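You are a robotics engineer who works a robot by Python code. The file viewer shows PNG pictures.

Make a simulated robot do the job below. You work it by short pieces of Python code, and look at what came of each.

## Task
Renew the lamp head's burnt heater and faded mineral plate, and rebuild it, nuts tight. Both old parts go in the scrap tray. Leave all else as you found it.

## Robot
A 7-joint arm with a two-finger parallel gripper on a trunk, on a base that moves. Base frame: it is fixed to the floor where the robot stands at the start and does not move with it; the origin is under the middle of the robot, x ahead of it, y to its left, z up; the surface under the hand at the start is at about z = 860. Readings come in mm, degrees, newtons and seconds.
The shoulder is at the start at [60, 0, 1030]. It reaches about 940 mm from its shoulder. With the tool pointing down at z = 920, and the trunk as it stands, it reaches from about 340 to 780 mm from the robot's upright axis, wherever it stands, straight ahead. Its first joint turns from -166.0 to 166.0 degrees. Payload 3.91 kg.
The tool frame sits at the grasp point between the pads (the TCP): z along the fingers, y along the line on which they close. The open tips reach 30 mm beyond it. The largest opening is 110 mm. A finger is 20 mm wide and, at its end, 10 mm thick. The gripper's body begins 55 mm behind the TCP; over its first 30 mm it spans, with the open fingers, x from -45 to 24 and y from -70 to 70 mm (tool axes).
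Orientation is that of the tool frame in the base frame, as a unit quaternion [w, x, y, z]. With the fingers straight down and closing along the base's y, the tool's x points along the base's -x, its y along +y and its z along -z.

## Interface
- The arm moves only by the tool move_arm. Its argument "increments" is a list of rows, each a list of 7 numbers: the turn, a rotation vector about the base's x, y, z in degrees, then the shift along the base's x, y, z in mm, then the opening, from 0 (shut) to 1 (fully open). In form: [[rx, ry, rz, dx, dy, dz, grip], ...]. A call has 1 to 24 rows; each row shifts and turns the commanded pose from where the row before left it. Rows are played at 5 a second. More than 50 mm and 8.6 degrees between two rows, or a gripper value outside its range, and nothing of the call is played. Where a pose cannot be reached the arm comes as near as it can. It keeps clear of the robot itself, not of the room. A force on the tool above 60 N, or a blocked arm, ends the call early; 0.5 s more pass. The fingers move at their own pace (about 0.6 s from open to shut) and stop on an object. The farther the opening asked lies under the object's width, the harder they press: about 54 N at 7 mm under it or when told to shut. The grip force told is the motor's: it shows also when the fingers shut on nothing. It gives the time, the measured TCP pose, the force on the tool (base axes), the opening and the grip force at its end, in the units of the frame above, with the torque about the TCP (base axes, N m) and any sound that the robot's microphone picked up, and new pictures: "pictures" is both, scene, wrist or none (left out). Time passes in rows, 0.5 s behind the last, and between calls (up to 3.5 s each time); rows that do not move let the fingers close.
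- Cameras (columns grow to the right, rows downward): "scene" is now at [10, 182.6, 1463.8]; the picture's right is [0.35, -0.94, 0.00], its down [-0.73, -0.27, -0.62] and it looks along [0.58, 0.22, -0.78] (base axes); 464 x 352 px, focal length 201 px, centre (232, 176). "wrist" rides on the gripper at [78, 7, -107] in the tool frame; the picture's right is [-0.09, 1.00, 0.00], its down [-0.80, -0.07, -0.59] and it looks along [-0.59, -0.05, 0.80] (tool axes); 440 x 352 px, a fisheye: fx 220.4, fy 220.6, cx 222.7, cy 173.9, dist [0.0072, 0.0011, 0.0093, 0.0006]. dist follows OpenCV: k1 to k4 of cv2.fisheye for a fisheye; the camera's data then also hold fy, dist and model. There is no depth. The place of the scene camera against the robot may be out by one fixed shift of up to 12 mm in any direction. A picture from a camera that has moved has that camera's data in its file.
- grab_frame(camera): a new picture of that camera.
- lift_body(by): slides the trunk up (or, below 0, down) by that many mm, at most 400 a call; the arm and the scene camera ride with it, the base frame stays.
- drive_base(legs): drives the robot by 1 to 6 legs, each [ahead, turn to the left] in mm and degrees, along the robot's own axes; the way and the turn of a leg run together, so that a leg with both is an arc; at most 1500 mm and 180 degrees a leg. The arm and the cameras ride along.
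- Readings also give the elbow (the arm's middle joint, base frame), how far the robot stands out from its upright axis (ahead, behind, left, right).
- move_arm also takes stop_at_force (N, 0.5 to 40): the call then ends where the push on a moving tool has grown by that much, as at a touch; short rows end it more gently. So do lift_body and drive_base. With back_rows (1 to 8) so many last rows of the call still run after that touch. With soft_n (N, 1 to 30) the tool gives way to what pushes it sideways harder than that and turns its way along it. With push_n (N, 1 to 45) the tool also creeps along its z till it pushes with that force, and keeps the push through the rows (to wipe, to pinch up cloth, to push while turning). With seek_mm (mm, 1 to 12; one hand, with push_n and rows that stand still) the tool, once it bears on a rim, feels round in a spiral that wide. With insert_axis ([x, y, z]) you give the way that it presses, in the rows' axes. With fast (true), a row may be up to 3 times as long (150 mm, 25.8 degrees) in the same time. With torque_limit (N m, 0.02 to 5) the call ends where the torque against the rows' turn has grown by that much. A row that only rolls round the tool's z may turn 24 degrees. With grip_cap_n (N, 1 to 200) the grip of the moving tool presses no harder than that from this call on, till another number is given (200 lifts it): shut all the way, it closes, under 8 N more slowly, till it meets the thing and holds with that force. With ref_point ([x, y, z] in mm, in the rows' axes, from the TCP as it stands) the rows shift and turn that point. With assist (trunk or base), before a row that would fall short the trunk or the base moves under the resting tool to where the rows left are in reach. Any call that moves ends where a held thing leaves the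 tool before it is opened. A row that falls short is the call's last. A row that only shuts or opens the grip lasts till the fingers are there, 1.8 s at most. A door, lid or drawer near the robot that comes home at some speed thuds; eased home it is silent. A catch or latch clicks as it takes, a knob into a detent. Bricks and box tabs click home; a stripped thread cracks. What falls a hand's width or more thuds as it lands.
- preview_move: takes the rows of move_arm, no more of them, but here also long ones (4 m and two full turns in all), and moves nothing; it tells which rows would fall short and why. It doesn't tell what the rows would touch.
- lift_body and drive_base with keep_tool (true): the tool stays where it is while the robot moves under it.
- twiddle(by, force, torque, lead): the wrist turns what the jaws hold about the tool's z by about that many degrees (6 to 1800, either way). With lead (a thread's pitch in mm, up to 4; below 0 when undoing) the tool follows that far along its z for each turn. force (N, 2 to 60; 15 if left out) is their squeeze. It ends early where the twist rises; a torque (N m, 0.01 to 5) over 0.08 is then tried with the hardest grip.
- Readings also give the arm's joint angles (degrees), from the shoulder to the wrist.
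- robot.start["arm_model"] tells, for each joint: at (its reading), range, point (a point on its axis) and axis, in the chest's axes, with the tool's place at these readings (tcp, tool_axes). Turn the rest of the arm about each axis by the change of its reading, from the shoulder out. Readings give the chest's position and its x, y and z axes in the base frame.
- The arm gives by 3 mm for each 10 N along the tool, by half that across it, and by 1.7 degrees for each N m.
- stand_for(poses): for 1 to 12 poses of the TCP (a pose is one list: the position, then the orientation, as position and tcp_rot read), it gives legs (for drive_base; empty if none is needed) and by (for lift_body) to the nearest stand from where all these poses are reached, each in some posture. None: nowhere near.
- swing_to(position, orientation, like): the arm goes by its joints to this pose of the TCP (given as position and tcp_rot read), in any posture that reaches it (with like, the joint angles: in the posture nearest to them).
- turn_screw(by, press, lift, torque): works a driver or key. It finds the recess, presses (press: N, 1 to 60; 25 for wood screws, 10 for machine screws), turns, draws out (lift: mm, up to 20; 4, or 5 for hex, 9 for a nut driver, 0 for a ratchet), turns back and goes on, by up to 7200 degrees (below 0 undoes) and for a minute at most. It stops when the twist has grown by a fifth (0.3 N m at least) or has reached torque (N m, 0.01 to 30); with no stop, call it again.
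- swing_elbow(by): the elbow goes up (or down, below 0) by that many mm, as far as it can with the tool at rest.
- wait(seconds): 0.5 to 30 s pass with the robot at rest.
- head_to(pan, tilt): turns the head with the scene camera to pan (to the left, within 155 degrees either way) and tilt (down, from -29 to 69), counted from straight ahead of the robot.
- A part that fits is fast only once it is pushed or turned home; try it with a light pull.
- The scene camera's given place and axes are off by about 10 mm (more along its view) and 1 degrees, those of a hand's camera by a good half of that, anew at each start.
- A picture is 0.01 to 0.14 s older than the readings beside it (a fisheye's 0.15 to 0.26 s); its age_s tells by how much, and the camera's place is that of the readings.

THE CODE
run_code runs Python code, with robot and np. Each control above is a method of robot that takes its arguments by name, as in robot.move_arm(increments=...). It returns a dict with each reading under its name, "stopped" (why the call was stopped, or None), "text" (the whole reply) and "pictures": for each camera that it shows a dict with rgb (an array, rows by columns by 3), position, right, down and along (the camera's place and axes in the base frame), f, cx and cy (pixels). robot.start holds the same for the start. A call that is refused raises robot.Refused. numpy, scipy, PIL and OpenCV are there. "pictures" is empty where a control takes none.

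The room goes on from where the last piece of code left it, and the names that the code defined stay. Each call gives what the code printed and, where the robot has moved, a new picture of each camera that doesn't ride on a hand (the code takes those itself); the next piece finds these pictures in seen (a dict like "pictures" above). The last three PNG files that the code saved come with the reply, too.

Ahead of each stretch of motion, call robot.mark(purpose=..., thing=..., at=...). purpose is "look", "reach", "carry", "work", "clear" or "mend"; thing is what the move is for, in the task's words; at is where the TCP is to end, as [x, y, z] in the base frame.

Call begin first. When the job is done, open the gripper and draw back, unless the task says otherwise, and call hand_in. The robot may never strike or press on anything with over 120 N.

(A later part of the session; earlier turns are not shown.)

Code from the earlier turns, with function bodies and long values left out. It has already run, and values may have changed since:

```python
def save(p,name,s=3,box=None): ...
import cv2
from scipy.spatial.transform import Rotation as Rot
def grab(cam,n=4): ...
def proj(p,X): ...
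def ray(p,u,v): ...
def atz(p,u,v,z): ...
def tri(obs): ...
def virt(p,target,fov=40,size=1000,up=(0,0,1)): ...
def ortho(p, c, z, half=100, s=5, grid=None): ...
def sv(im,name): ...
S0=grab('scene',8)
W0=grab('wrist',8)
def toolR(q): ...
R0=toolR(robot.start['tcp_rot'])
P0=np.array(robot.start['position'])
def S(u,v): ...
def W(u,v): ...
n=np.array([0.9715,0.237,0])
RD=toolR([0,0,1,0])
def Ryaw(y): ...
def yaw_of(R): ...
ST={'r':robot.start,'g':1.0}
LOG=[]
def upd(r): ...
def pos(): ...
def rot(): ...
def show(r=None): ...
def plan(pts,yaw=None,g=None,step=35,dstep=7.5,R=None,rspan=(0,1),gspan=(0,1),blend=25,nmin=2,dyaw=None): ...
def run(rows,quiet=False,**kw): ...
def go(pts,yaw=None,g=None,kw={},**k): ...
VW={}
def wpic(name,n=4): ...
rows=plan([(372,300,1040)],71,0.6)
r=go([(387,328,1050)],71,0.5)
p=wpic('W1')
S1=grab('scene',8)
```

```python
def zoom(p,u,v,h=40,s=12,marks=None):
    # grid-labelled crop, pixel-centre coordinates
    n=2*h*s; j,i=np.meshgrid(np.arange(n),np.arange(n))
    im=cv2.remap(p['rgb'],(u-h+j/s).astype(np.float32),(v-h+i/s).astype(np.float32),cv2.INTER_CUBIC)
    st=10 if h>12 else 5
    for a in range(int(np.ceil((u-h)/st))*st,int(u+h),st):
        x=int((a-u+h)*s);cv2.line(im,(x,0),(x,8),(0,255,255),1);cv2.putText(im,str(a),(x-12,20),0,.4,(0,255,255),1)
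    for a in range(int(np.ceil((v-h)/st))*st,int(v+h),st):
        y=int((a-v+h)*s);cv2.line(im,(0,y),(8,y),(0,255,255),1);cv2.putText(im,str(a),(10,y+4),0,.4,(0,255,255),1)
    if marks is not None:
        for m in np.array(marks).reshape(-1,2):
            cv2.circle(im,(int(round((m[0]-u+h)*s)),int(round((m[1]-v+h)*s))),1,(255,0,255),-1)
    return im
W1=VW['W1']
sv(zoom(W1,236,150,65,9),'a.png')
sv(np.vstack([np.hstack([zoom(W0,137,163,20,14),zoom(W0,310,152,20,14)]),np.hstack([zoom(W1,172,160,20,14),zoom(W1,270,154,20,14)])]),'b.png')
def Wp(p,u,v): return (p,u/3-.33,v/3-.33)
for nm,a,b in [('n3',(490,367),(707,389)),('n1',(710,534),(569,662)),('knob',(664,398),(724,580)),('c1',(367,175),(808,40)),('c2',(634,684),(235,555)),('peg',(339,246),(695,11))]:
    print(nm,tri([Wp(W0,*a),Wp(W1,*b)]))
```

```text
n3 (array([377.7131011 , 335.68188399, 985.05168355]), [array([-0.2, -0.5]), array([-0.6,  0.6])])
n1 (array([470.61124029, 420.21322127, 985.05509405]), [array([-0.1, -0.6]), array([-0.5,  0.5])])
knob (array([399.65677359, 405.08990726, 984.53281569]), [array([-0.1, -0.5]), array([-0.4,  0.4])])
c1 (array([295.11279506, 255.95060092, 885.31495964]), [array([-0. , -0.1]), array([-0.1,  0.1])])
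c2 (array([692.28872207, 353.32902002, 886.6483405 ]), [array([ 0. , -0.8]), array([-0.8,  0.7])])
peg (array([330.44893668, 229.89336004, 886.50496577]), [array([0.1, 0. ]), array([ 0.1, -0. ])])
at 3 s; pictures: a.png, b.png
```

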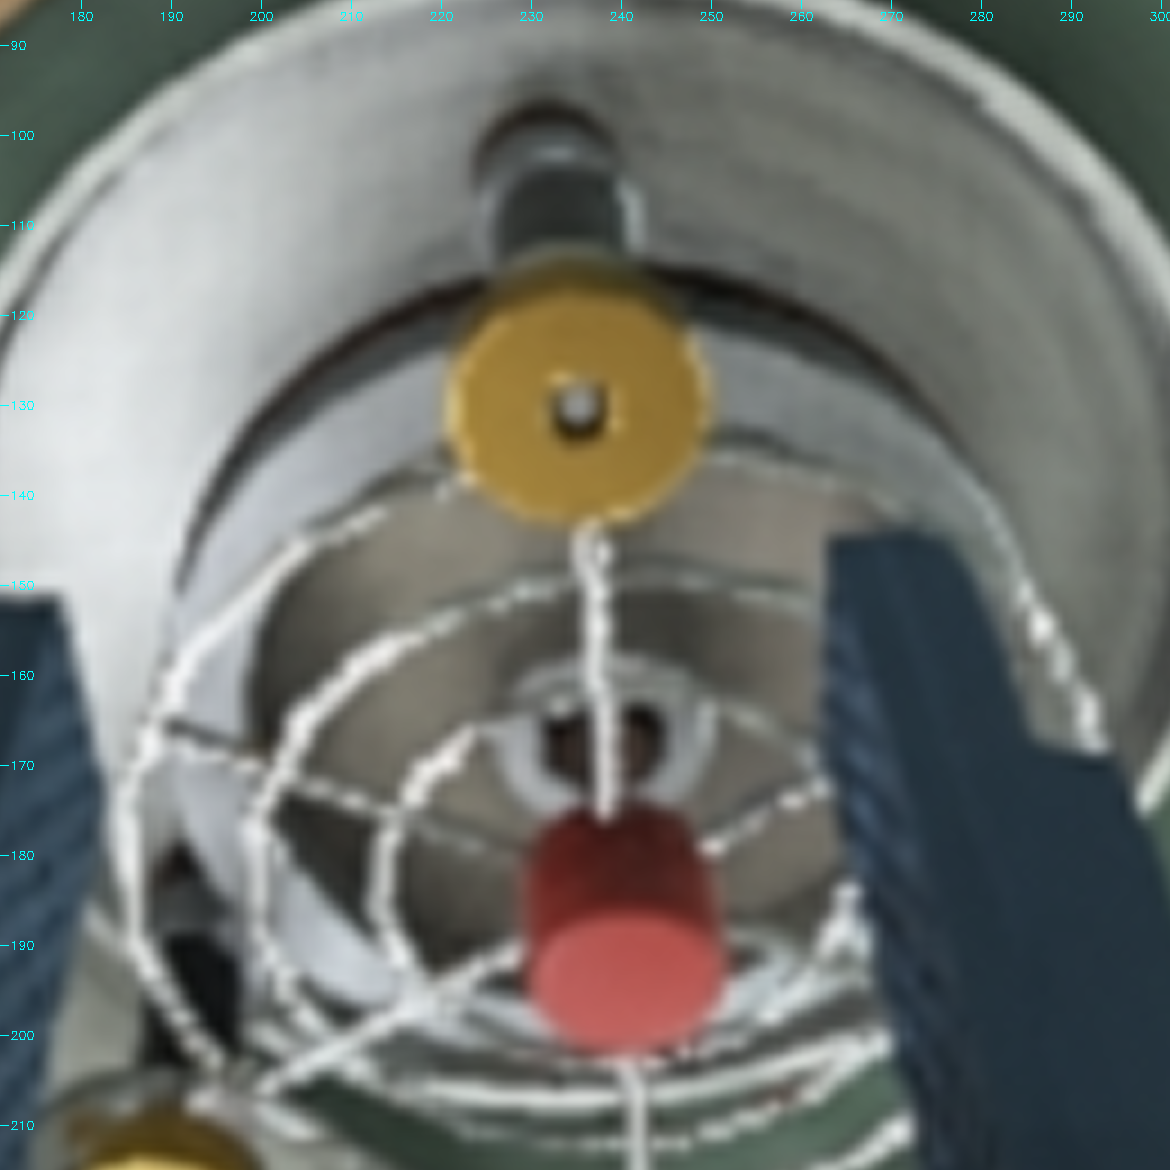

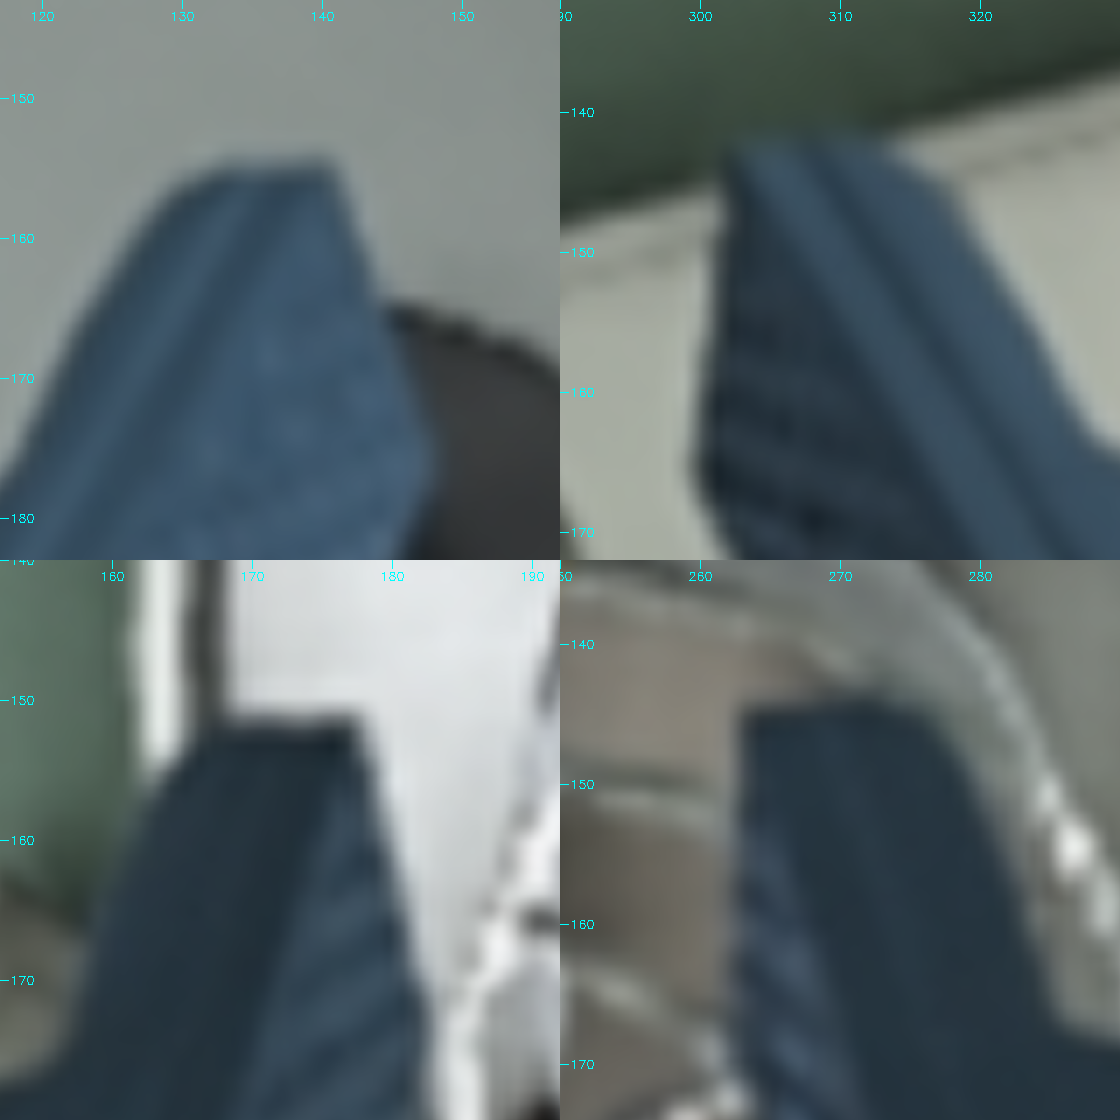

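```python
from scipy.optimize import least_squares
C0=np.array([77.1,8.2,-106.9]);A0=np.array([R0.T@W0[k] for k in('right','down','along')]).T
print([ (np.round(p['R'].T@(p['position']-p['P']),2), np.round(p['R'].T@p['along'],4), np.round(p['R'].T@p['right'],4)) for p in (W0,W1)])
def corr(p,x):
    # x: 6 hand-eye corrections in the tool frame
    q=dict(p);Rt=np.array([p[k+'0'] if k+'0' in p else p[k] for k in('right','down','along')]).T@A0.T
    u,_,vt=np.linalg.svd(Rt);Rt=u@vt
    A=Rt@Rot.from_rotvec(x[3:6],degrees=True).as_matrix()@A0
    q['position']=p['P']+Rt@(C0+x[:3]);q['right'],q['down'],q['along']=A.T;q['Rt']=Rt;return q
def scorr(p,x):
    q=dict(p);Rm=Rot.from_rotvec(x[3:6],degrees=True).as_matrix()
    q['position']=p['position']+x[:3]
    for k in('right','down','along'):q[k]=Rm@p[k]
    return q
FO=[('W0',1,-1,141,154.2),('W0',-1,-1,148.2,176),('W0',1,1,301.9,142.3),('W0',-1,1,299.5,165.5),('W1',1,-1,177.8,150.8),('W1',1,1,263,144.8)]
f3=lambda u,v:(u/3-.33,v/3-.33)
f5=lambda u,v:(80+u/5-.4,60+v/5-.4)
OB={'n3':[('W0',*f3(490,367)),('W1',235.3,130.3),('S',*f5(755,576))],
'n1':[('W0',*f3(710,534)),('W1',*f3(569,662)),('S',*f5(683,443))],
'n2':[('W0',*f3(793,276)),('S',*f5(552,555))],
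'knob':[('W0',*f3(664,400)),('W1',240.5,194),('S',*f5(666,519))],
'c1':[('W0',*f3(367,175)),('W1',*f3(808,40)),('S',*f5(836,812))],
'c2':[('W0',*f3(634,684)),('W1',*f3(235,555)),('S',*f5(862,382))],
'peg1':[('W0',*f3(339,246)),('W1',*f3(695,11)),('S',*f5(888,771))],
'hub':[('W1',*f3(234,279)),('S',*f5(971,514))],
'peg6':[('W0',*f3(120,392)),('S',*f5(1245,803))],
'ear':[('W0',*f3(202,472)),('S',*f5(1181,684))],
'ear2':[('W0',*f3(213,592)),('S',*f5(1274,582))],
'two':[('W0',*f3(1220,778)),('S',*f5(373,133))],
}
def BA(OB,FO,verbose=True,x0=None):
    names=list(OB);X0=[]
    for k in names: X0.append(tri([(S0 if o[0]=='S' else VW[o[0]],o[1],o[2]) for o in OB[k]])[0])
    def res(x,det=False):
        cams={k:corr(v,x[:6]) for k,v in VW.items()};cams['S']=scorr(S0,x[6:12]);r=[];D={}
        for i,k in enumerate(names):
            for o in OB[k]:
                e=proj(cams[o[0]],x[15+3*i:18+3*i])-o[1:3];r+=list(e/(o[3] if len(o)>3 else .5));D[(k,o[0])]=np.round(e,1)
        for v,sx,sy,u,w in FO:
            c=cams[v];e=proj(c,c['P']+c['Rt']@[sx*(10+x[12]),sy*(c['w']/2+x[13]),30+x[14]])-[u,w];r+=list(e/.5);D[(v,sx,sy)]=np.round(e,1)
        r+=list(x[:3]/5)+list(x[3:6]/.7)+list(x[6:9]/10)+list(x[9:12]/1)+[x[12]/1,x[13]/.7,x[14]/1]
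        return D if det else np.array(r)
    s=least_squares(res,np.r_[np.zeros(15),np.ravel(X0)],loss='soft_l1')
    cov=np.linalg.inv(s.jac.T@s.jac);sd=np.sqrt(np.diag(cov))
    PT={k:s.x[15+3*i:18+3*i] for i,k in enumerate(names)}
    if verbose:
        print('he',s.x[:6].round(2),sd[:6].round(2),'\nsc',s.x[6:12].round(2),'fing',s.x[12:15].round(2),'cost',s.cost)
        for i,k in enumerate(names): print(k,PT[k].round(1),sd[15+3*i:18+3*i].round(1))
        print({k:list(map(float,v)) for k,v in res(s.x,True).items() if np.abs(v).max()>.6})
    return s.x[:6],s.x[6:12],PT
HE,SC,PT=BA(OB,FO)
```

```text
[(array([  77.1,    8.2, -106.9]), array([-0.5928, -0.0518,  0.8037]), array([-0.0873,  0.9962,  0.    ])), (array([  77.73,    6.52, -105.86]), array([-0.5908, -0.0499,  0.8053]), array([-0.086 ,  0.9964, -0.0014]))]
he [ 3.65 -0.42  9.47 -0.01  0.23 -0.24] [1.22 0.66 1.62 0.19 0.31 0.19] 
sc [-1.12  8.26 -8.61  0.57 -0.17 -0.29] fing [-0.48  0.84 -0.25] cost 7.8108498509438355
n3 [375.4 335.1 972.6] [0.5 0.6 1.8]
n1 [469.2 420.8 972.3] [0.9 0.9 2.1]
n2 [347.3 459.  973.9] [1.8 1.2 5.2]
knob [397.8 405.1 973.3] [0.6 0.7 1.8]
c1 [290.8 252.1 868.1] [1.3 1.2 3.1]
c2 [695.3 353.5 870.6] [4.3 1.5 4.9]
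peg1 [327.6 225.9 870.3] [1.  1.4 3.7]
hub [557.7 225.9 882. ] [ 9.4  1.7 12.4]
peg6 [383.2   9.3 872.9] [2.1 4.7 5.4]
ear [459.6  56.3 872.2] [2.6 4.1 5.6]
ear2 [573.2   1.4 874.5] [4.3 5.1 6.5]
two [ 589.1  714.5 1085.7] [21.5 20.6 10.1]
{('c1', 'S'): [-0.7, -0.2]}
at 3 s; pictures: none, as the robot has not moved
```

```python
robot.mark(purpose='reach',thing='first nut',at=[375,335,992])
r=go([(375.4,335.1,1012)],71,0.4,step=20)
p=wpic('W2');c=corr(p,HE)
print(np.round(p['R'].T@(p['position']-p['P']),2),robot.grab_frame(camera='wrist')['text'])
def circ(C,r,n=48): 
    a=np.linspace(0,2*np.pi,n,endpoint=False);return np.array(C)+r*np.stack([np.cos(a),np.sin(a),0*a],1)
u,v=proj(c,PT['n3']);print(u,v)
sv(zoom(p,int(u),int(v)+10,60,10,proj(c,circ(PT['n3'],13))),'a.png');save(p,'w.png',3)
```

```text
t 3.9 p [376.5, 333.7, 1012.0] yaw 71.2 zt [-0.001 -0.006 -1.   ] F [1.0, -0.7, 0.5] T [0.02, 0.02, 0.0] w 44.3 gf 0.2 j [-18.2, 20.3, 34.9, 106.5, -13.9, 57.7, -12.2] stop None
{"joints allow a turn about the tool's z of": [200.0, -200.0]}
[  76.51    8.17 -106.48] taken
223.65669741545068 153.52261876072706
at 4 s; pictures: scene, a.png, w.png
```

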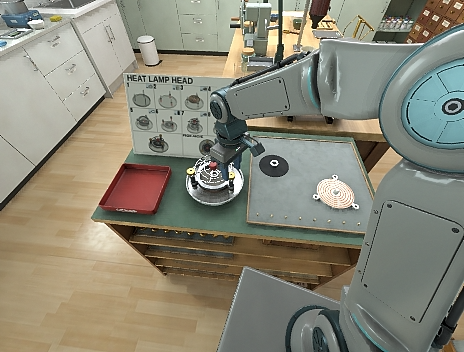

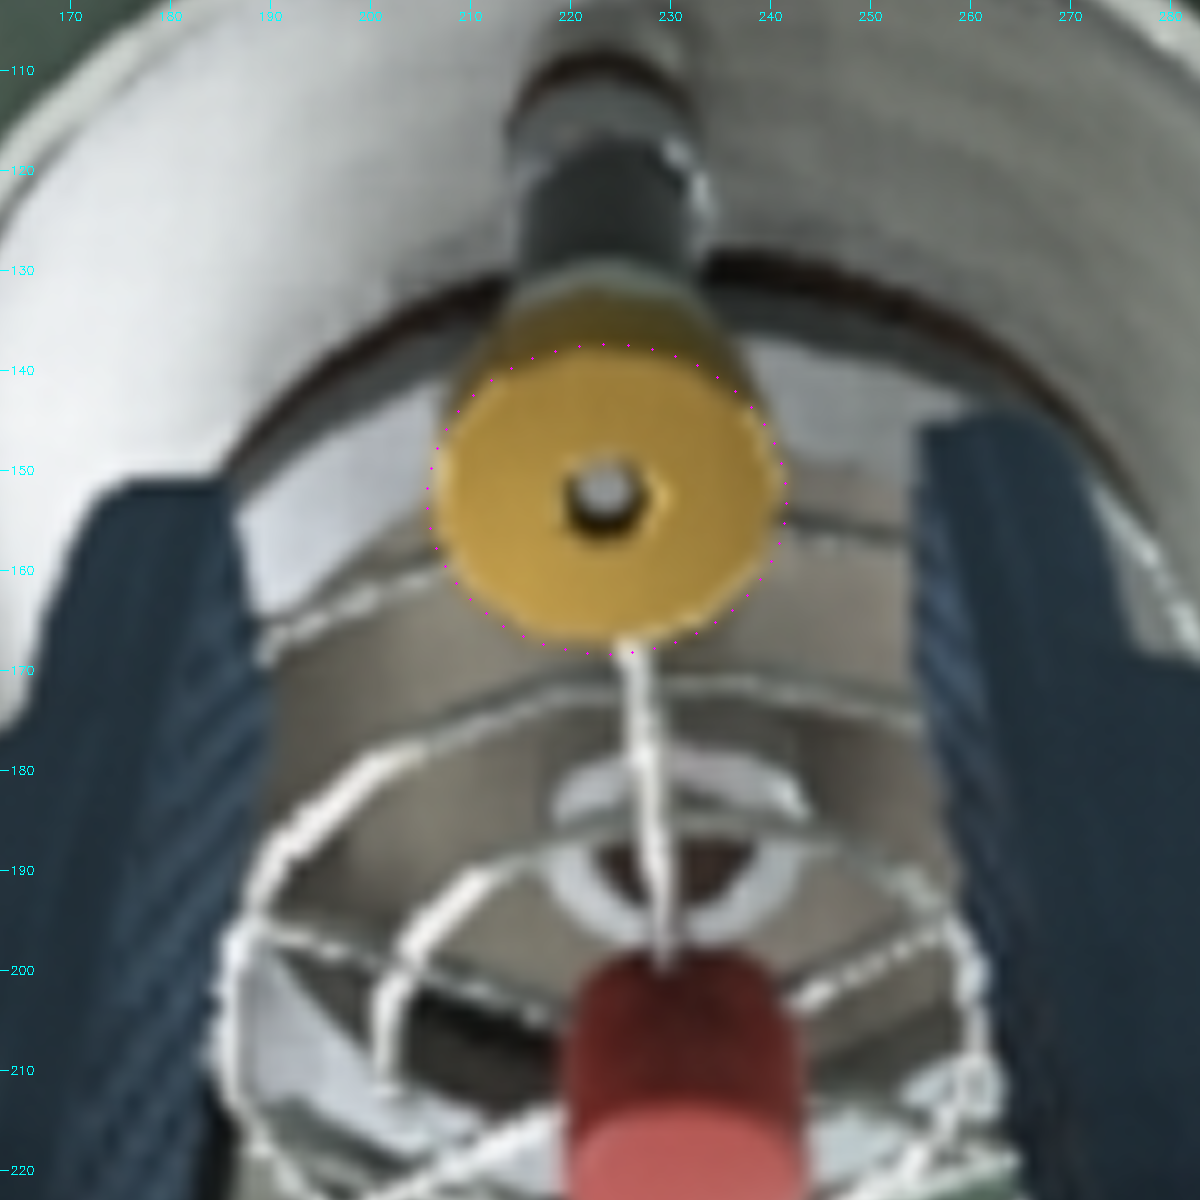

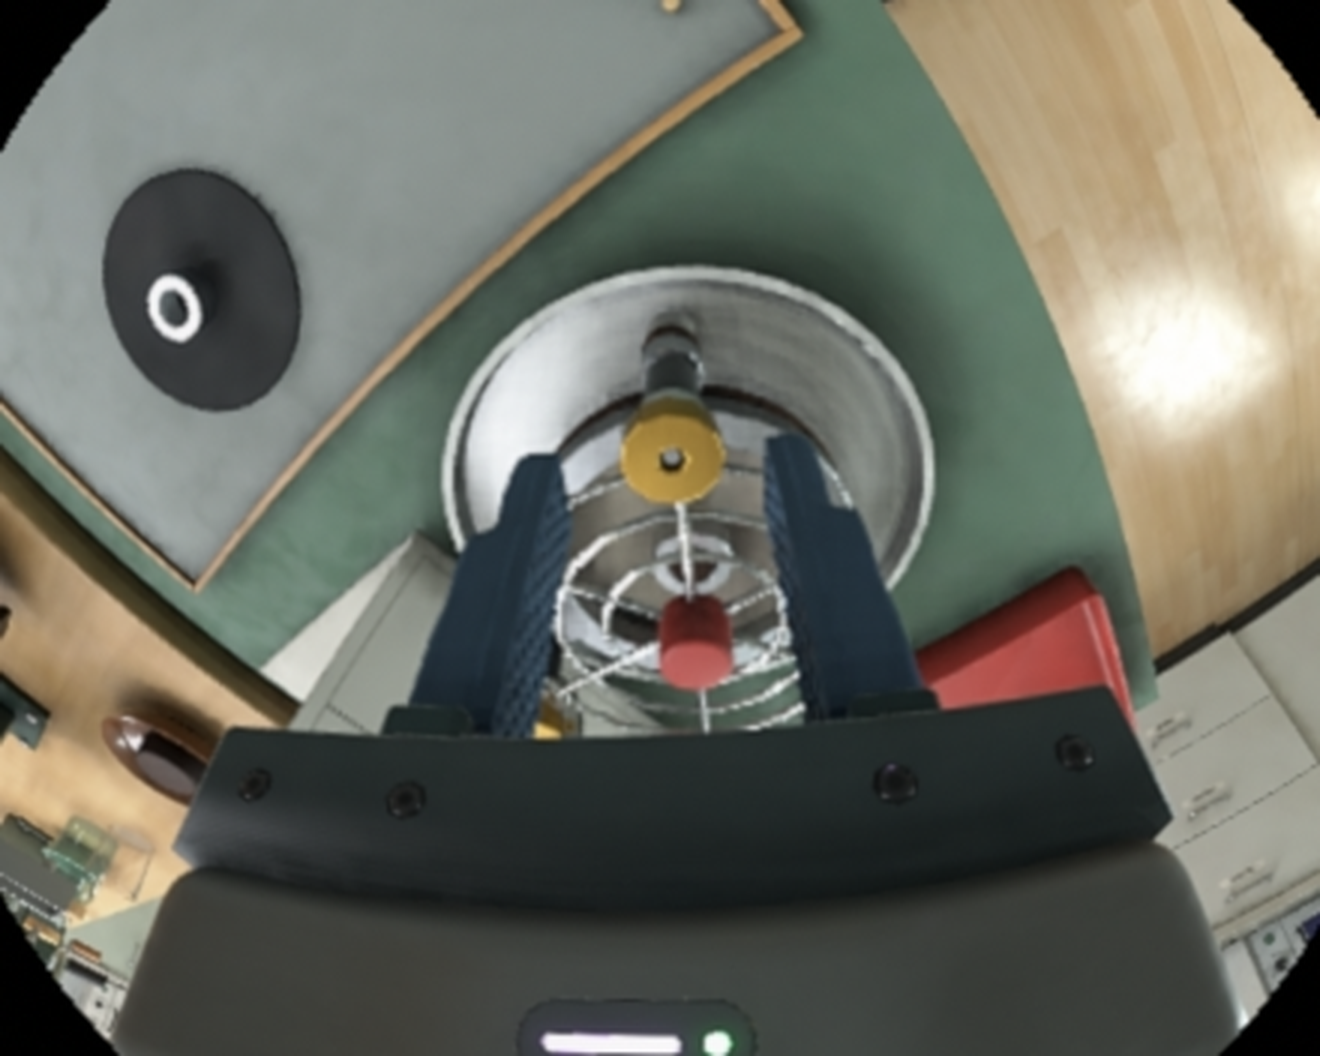

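```python
for k,p in VW.items():
    c=corr(p,np.zeros(6));print(k,p['P'],(p['position']-c['Rt']@C0).round(2),(p['position']-c['Rt']@[78,7,-107]).round(2),'yaw',round(yaw_of(c['Rt']),2),c['Rt'][:,2].round(4),p['R'][:,2].round(4))
for i in range(3):
    r=robot.grab_frame(camera='wrist');q=r['pictures']['wrist'];print(q['position'],q['along'],r['taken'])
```

```text
W0 [ 359.5  409.4 1123.7] [ 359.5  409.4 1123.7] [ 360.4  410.6 1123.6] yaw 0.0 [ 0.  0. -1.] [ 0.  0. -1.]
W1 [ 386.6  329.7 1050.6] [ 387.64  328.39 1049.34] [ 386.8   329.63 1049.25] yaw 70.85 [-0.0046  0.0013 -1.    ] [-0.0023  0.0033 -1.    ]
W2 [ 376.5  333.7 1012. ] [ 376.85  333.94 1011.43] [ 376.01  335.18 1011.32] yaw 71.15 [-2.0e-04 -8.1e-03 -1.0e+00] [-9.0e-04 -5.6e-03 -1.0e+00]
[ 344.2  264.5 1118.9] [ 0.2405  0.5377 -0.8081] 
[ 344.2  264.5 1118.9] [ 0.2405  0.5377 -0.8081] 
[ 344.2  264.5 1118.9] [ 0.2405  0.5377 -0.8081]
at 4 s; pictures: none, as the robot has not moved
```

```python
from scipy.ndimage import map_coordinates,gaussian_filter
def edges(c,C,r,a0=0,a1=360,n=60,rng=2.5,wt=None,sign=0,thr=4):
    a=np.radians(np.linspace(a0,a1,n,endpoint=False));U=np.stack([np.cos(a),np.sin(a),0*a],1)
    m=proj(c,np.array(C)+r*U);t=proj(c,np.array(C)+r*np.stack([np.cos(a+.01),np.sin(a+.01),0*a],1))-m
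    N=np.stack([t[:,1],-t[:,0]],1);N/=np.linalg.norm(N,axis=1)[:,None]
    N*=np.sign(np.sum(N*(m-proj(c,np.array(C,float))),1))[:,None]
    s=np.arange(-rng,rng+.01,.1);P=m[:,None]+N[:,None]*s[None,:,None];im=c['rgb'].astype(float)
    f=lambda P:np.stack([map_coordinates(im[...,k],[P[...,1],P[...,0]],order=3,mode='nearest') for k in range(3)],-1)
    G=f(P+.6*N[:,None])-f(P-.6*N[:,None])
    G=np.linalg.norm(G,axis=-1) if wt is None else (G@np.array(wt))*(sign if sign else 1)
    i=G.argmax(1);ok=(i>0)&(i<len(s)-1)&(G.max(1)>thr)
    return P[np.arange(n),i][ok]
def fitcirc(c,C,r,fixr=False,it=2,**k):
    C=np.array(C,float)
    for _ in range(it):
        E=edges(c,C,r,**k);X=np.array([atz(c,u,v,C[2]) for u,v in E])[:,:2]
        s=least_squares(lambda x:np.linalg.norm(X-x[:2],axis=1)-(r if fixr else x[2]),[C[0],C[1],r],loss='cauchy',f_scale=.3)
        C[:2]=s.x[:2];r=r if fixr else s.x[2]
    return C,r,E,np.median(np.abs(s.fun))
YEL=dict(wt=(1,0,-1),sign=-1)
ims=[]
for v,k in [('W0','n3'),('W1','n3'),('W2','n3'),('W0','n1'),('W1','n1'),('W0','n2')]:
    c=corr(VW[v],HE);C,r,E,e=fitcirc(c,PT[k],12.7,**YEL);u=proj(c,C);print(v,k,C.round(2),round(r,2),round(e,2),u.round(2),len(E))
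    ims.append(zoom(c,int(u[0]),int(u[1]),22,9,E))
sv(np.vstack([np.hstack(ims[:3]),np.hstack(ims[3:])]),'a.png')
```

```text
W0 n3 [375.35 334.64 972.62] 12.78 0.37 [162.77 122.19] 57
W1 n3 [375.59 335.44 972.62] 12.85 0.12 [235.28 130.6 ] 60
W2 n3 [375.26 334.71 972.62] 12.53 0.16 [223.59 153.1 ] 60
W0 n1 [469.37 420.7  972.3 ] 13.67 0.31 [236.33 177.84] 60
W1 n1 [470.4  422.13 972.3 ] 12.93 0.14 [189.07 221.29] 60
W0 n2 [347.41 459.01 973.89] 12.59 0.11 [264.14  91.68] 60
at 4 s; pictures: a.png
```

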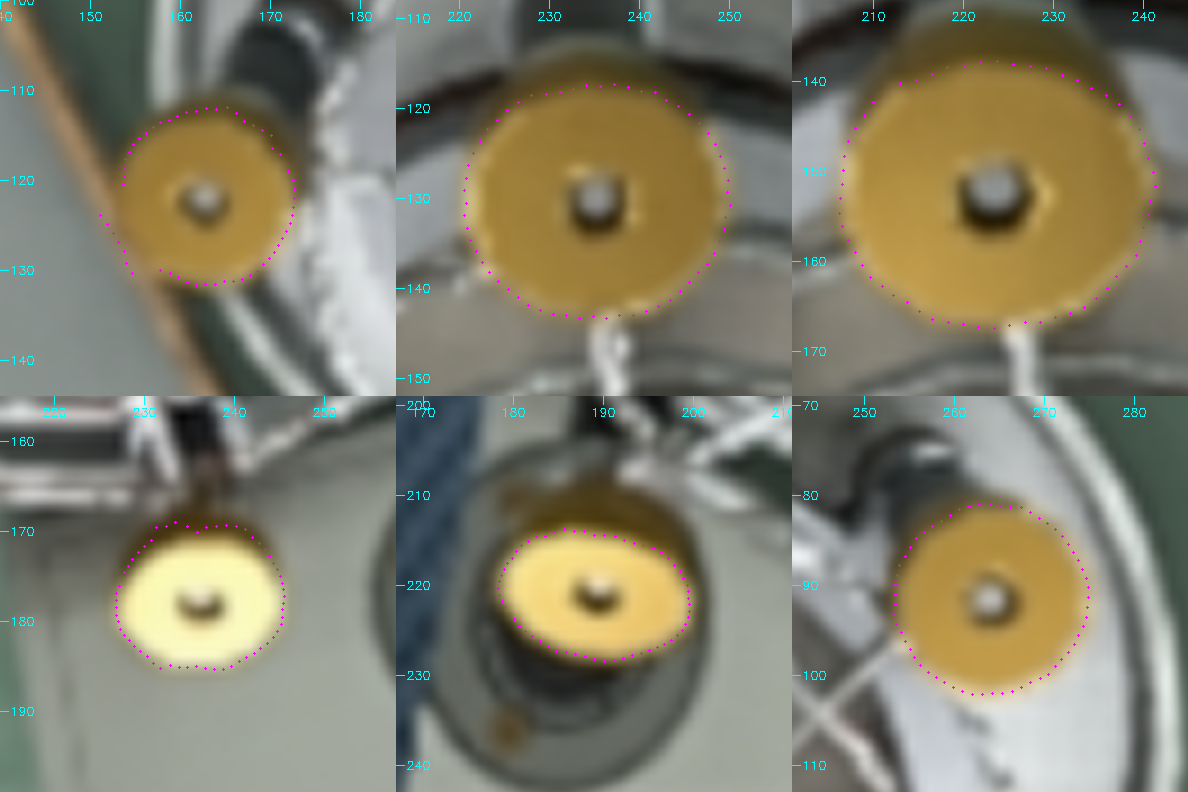

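```python
def meas(): return np.array(ST['r']['position'],float),toolR(ST['r']['tcp_rot'])
def campose():
    p=robot.grab_frame(camera='wrist')['pictures']['wrist'];p['P']=np.zeros(3);c=corr(p,np.zeros(6));return p['position']-c['Rt']@C0,c['Rt']
def sync(R=True):
    P,Rm=meas();P2,R2=campose()
    ST['cp']=(P+P2)/2
    if R: ST['cR']=Rot.from_matrix([Rm,R2]).mean().as_matrix()
sync()
def pos(): return ST['cp'].copy()
def rot(): return ST['cR'].copy()
def run(rows,quiet=False,**kw):
    for i in range(0,len(rows),24):
        ch=rows[i:i+24]
        r=upd(robot.move_arm(increments=ch,**kw)); ST['g']=ch[-1][6]
        if r['stopped'] or any(k in kw for k in('push_n','soft_n','seek_mm')): sync()
        else:
            for w in ch:
                ST['cp']=ST['cp']+w[3:6];ST['cR']=Rot.from_rotvec(w[:3],degrees=True).as_matrix()@ST['cR']
        if r['stopped']: break
    if not quiet:
        show(r);print('   cmd',ST['cp'].round(1))
        ex=[k for k in r if k not in robot.start and k not in('pictures',"joints allow a turn about the tool's z of")]
        if ex: print('  ',{k:r[k] for k in ex})
    return r
def wpic(name,n=4):
    p=grab('wrist',n);P,Rm=meas();p['P']=P;p['R']=Rm;p['w']=ST['r']['gripper_width'];p['cmd']=pos()
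    c=corr(p,np.zeros(6));p['P']=(P+p['position']-c['Rt']@C0)/2
    VW[name]=p;return corr(p,HE)
print(pos(),rot()[:,2])
r=go([(375.4,334.8,993)],71,0.36,step=8,kw=dict(stop_at_force=6))
c=wpic('W3');C,rr,E,e=fitcirc(c,PT['n3'],12.7,**YEL);print(C,rr,e,c['Rt'].T@(C-c['P']))
sv(zoom(c,220,165,60,9,E),'a.png')
```

```text
[ 376.67571858  333.8221169  1011.71304334] [-5.61226789e-04 -6.85071618e-03 -9.99976376e-01]
t 5.4 p [375.5, 335.7, 992.2] yaw 71.2 zt [ 0.002  0.004 -1.   ] F [-0.2, 0.2, -0.4] T [0.0, -0.01, 0.0] w 39.9 gf 0.1 j [-18.8, 21.6, 34.4, 108.4, -14.9, 54.2, -11.1] stop None
   cmd [375.4 334.8 993. ]
[377.43991429 335.38994013 972.62250248] 12.75896006820982 0.1559430793060299 [-1.05989956 -1.49422929 20.36725992]
at 5 s; pictures: scene, a.png
```

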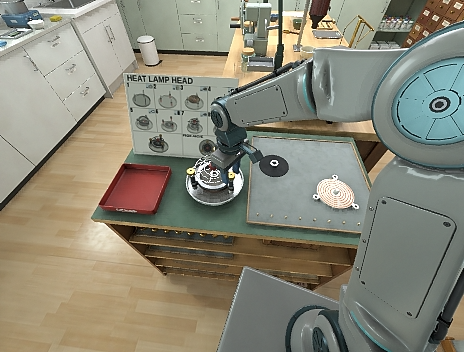

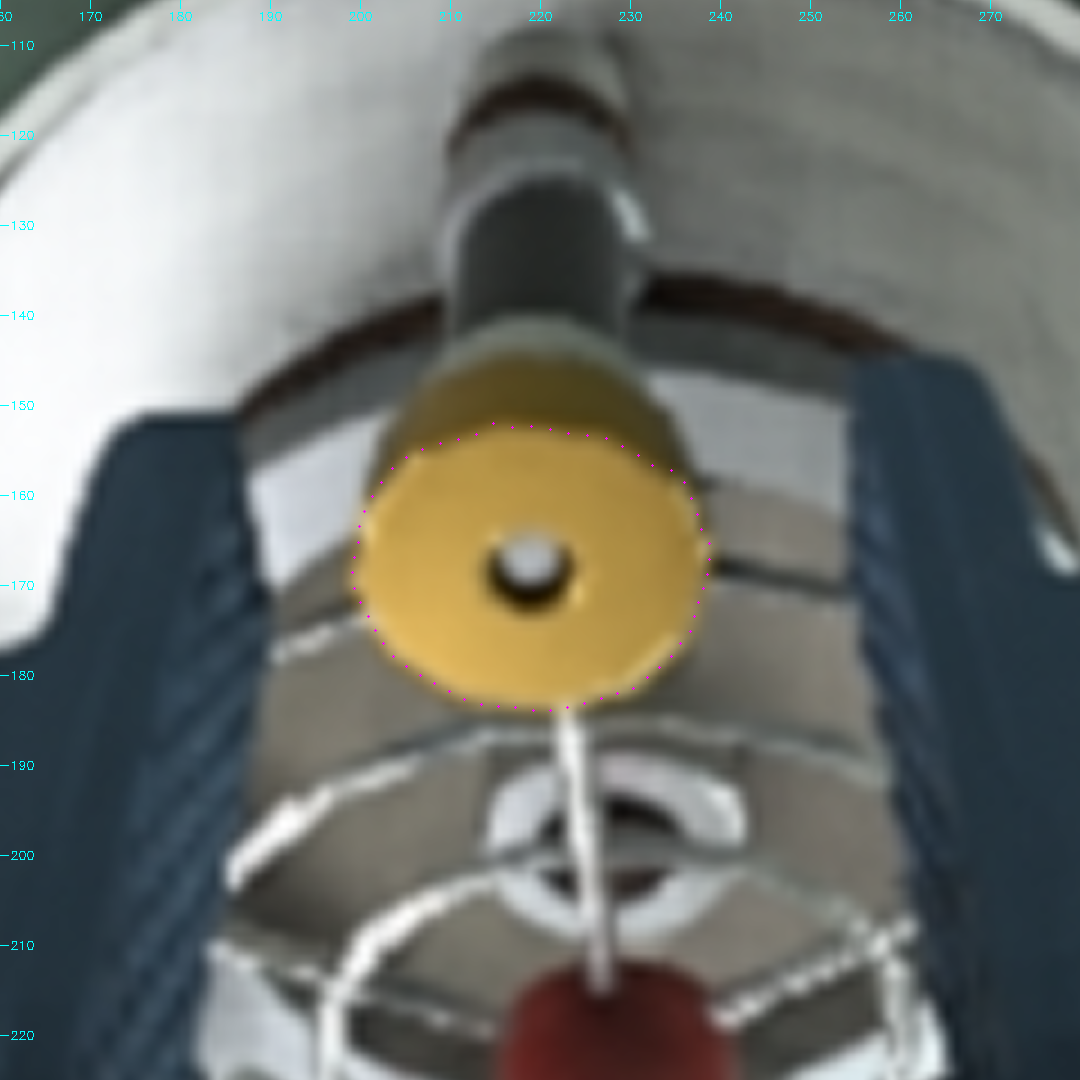

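```python
robot.mark(purpose='work',thing='first nut',at=[377,335,993])
r=run([[0,0,0,1.6,0.1,0,0.3],[0,0,0,0,0,0,0.0],[0,0,0,0,0,0,0.0],[0,0,0,0,0,0,0.0]],grip_cap_n=20)
c=wpic('W4');C,rr,E,e=fitcirc(c,[376.5,335,972.6],12.7,**YEL);print(C,rr,e,c['Rt'].T@(C-c['P']))
sv(zoom(c,220,165,60,9,E),'a.png')
```

```text
t 7.8 p [376.6, 334.8, 994.1] yaw 71.4 zt [ 0.002  0.004 -1.   ] F [-0.2, 1.3, 0.6] T [-0.03, -0.04, 0.03] w 23.3 gf 16.1 j [-18.8, 21.8, 34.3, 108.1, -15.0, 54.4, -11.3] stop None
   cmd [377.  334.9 993. ]
   {'mean force': [-0.43, -0.05, 0.53]}
[377.36175306 335.45532066 972.6       ] 12.605778016431167 0.1569542065160201 [-0.53419912 -0.10282509 20.40890991]
at 8 s; pictures: scene, a.png
```

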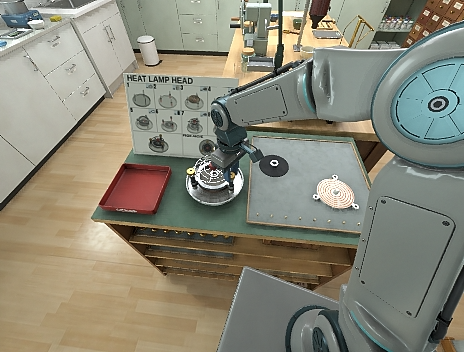

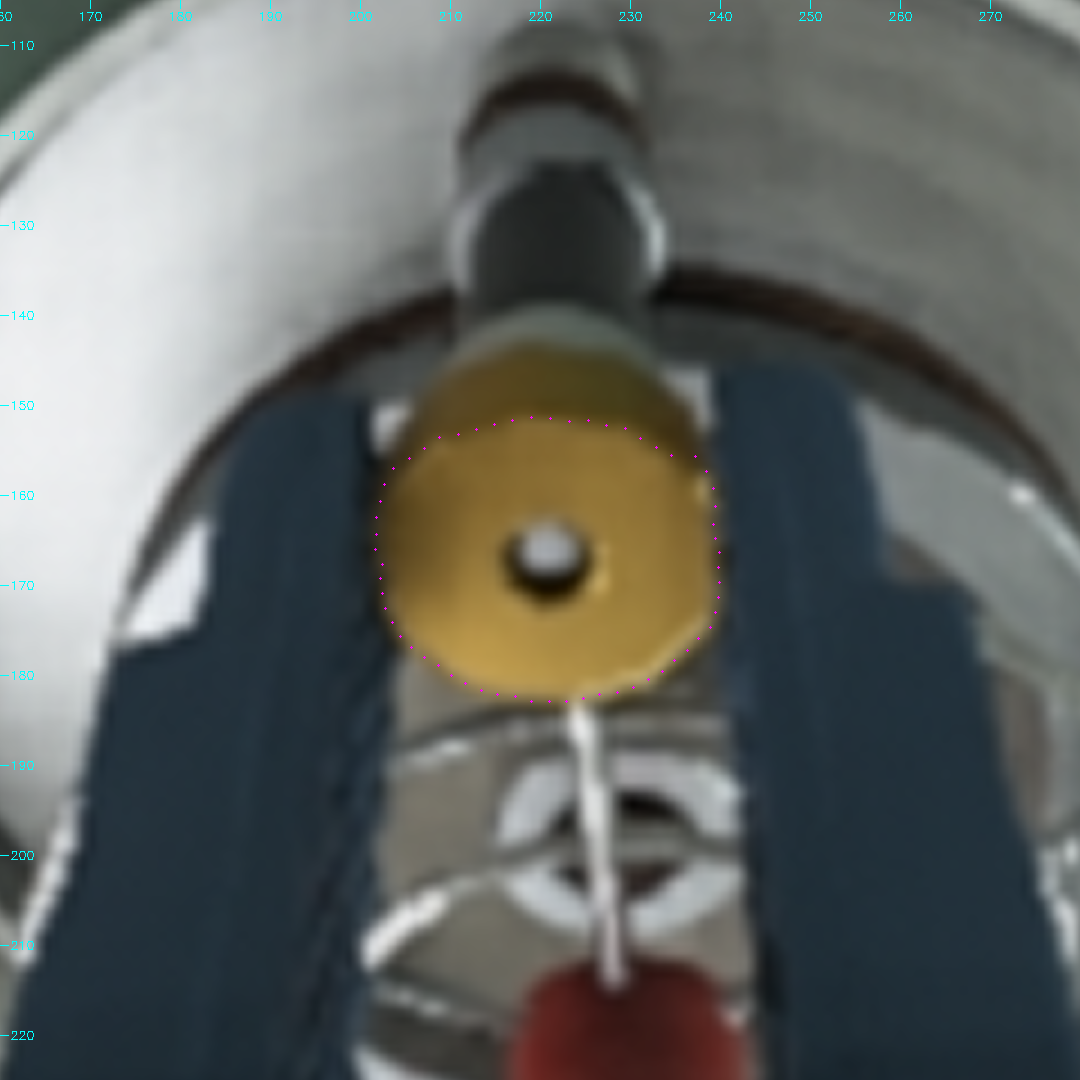

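```python
r=upd(robot.twiddle(by=-720,force=20,torque=1.0,lead=-1.0));print(r['text']);sync()
c=wpic('W5');C,rr,E,e=fitcirc(c,[376.8,335.2,974.6],12.7,**YEL);print(C,rr,e,c['Rt'].T@(C-c['P']))
sv(zoom(c,220,165,60,9,E),'a.png')
```

```text
clock: 57.6
position: [376.7, 335.0, 995.5]
tcp_rot: [0.0, 0.811, 0.585, -0.003]
force: [1.0, -0.1, -0.6]
mean force: [-0.01, -0.28, -0.09]
ft_torque: [0.01, 0.05, 0.01]
gripper_width: 37.6
grasp_force: 0.1
joint angles: [4.8, 37.0, 70.6, 107.6, -38.8, 64.5, -171.1]
elbow: [302.1, 14.8, 1324.7]
trunk travel left (down, up): [-474.0, 136.0]
robot x, y, heading: [2.1, 2.7, 0.1]
stands out: [438.0, 250.0, 434.0, 258.0]
chest position: [0.2, -0.2, 1028.9]
chest axes: [[1.0, 0.0001, -0.0001], [-0.0001, 1.0, -0.0002], [0.0001, 0.0002, 1.0]]
head pan, tilt: [20.5, 51.6]
fingers rolled: -720.0
strokes: 5
[375.80571529 335.18415252 974.6       ] 13.008650794038385 0.1552085918311148 [-0.59719376 -0.16407274 20.77288983]
at 58 s; pictures: scene, a.png
```

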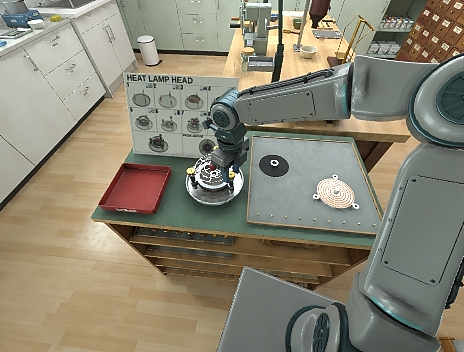

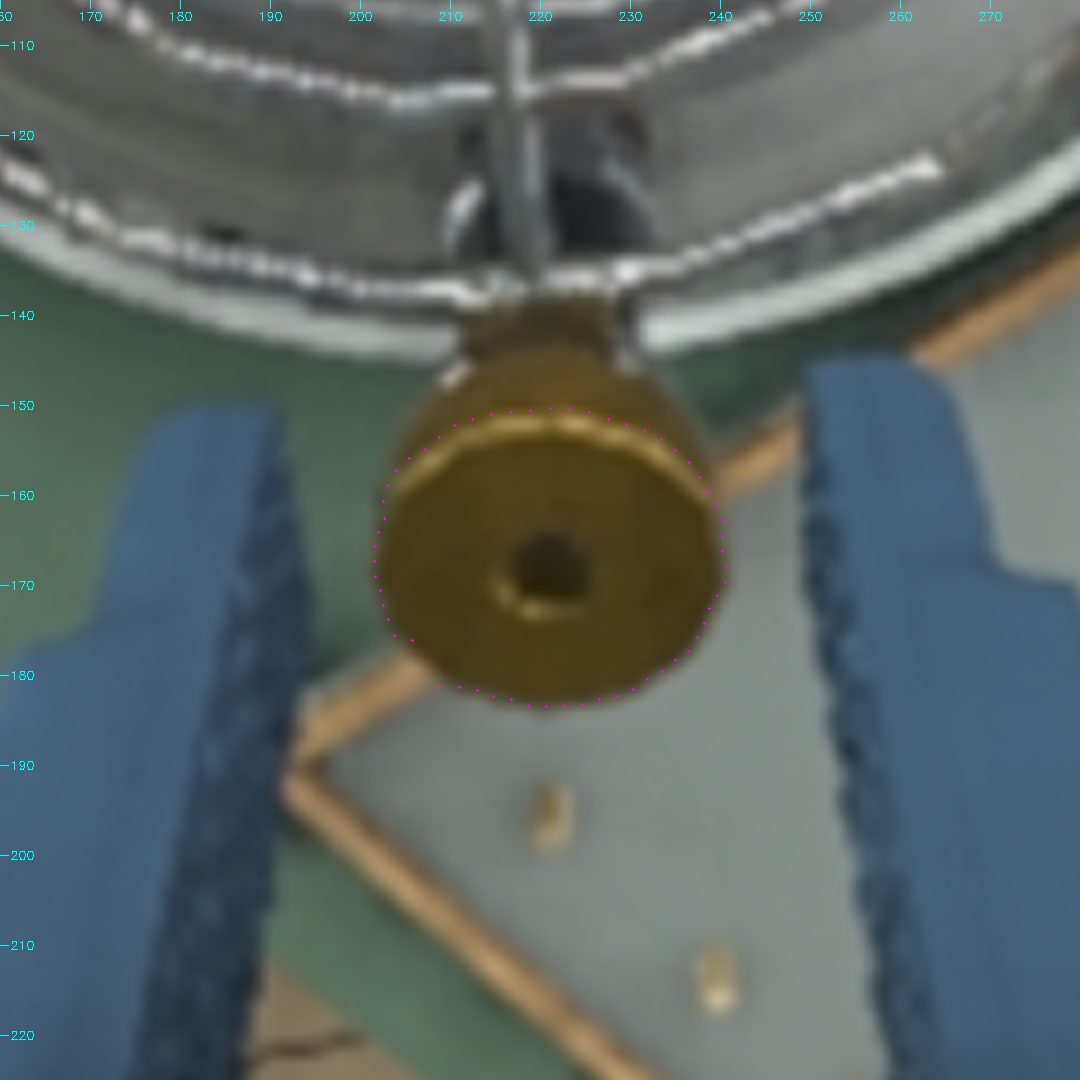

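```python
r=upd(robot.twiddle(by=-1800,force=15,lead=-1.0));print(r['text']);sync()
c=wpic('W6');C,rr,E,e=fitcirc(c,[376.8,335.2,pos()[2]-20.5],12.7,**YEL);print(C,rr,e,c['Rt'].T@(C-c['P']))
sv(zoom(c,220,165,60,9,E),'a.png');save(c,'w.png',3)
```

```text
clock: 85.5
position: [376.3, 335.3, 1001.5]
tcp_rot: [0.001, 0.81, 0.586, -0.003]
force: [0.1, 0.0, -0.7]
ft_torque: [0.0, 0.02, 0.0]
gripper_width: 22.9
grasp_force: 11.0
joint angles: [6.3, 38.6, 73.9, 107.2, -40.6, 66.9, -169.5]
elbow: [308.2, 6.9, 1320.1]
trunk travel left (down, up): [-474.0, 136.0]
robot x, y, heading: [2.1, 2.7, 0.1]
stands out: [437.0, 250.0, 434.0, 258.0]
chest position: [0.1, -0.2, 1029.1]
chest axes: [[1.0, 0.0, 0.0], [0.0, 1.0, -0.0002], [0.0, 0.0002, 1.0]]
head pan, tilt: [20.5, 51.6]
fingers rolled: -360.0
strokes: 3
stopped: it has come off its thread and is still held
[374.25016739 336.71268131 980.98429362] 12.974756088043302 0.18532556379682497 [ 0.46644538 -0.12157428 20.49847942]
at 86 s; pictures: scene, a.png, w.png
```

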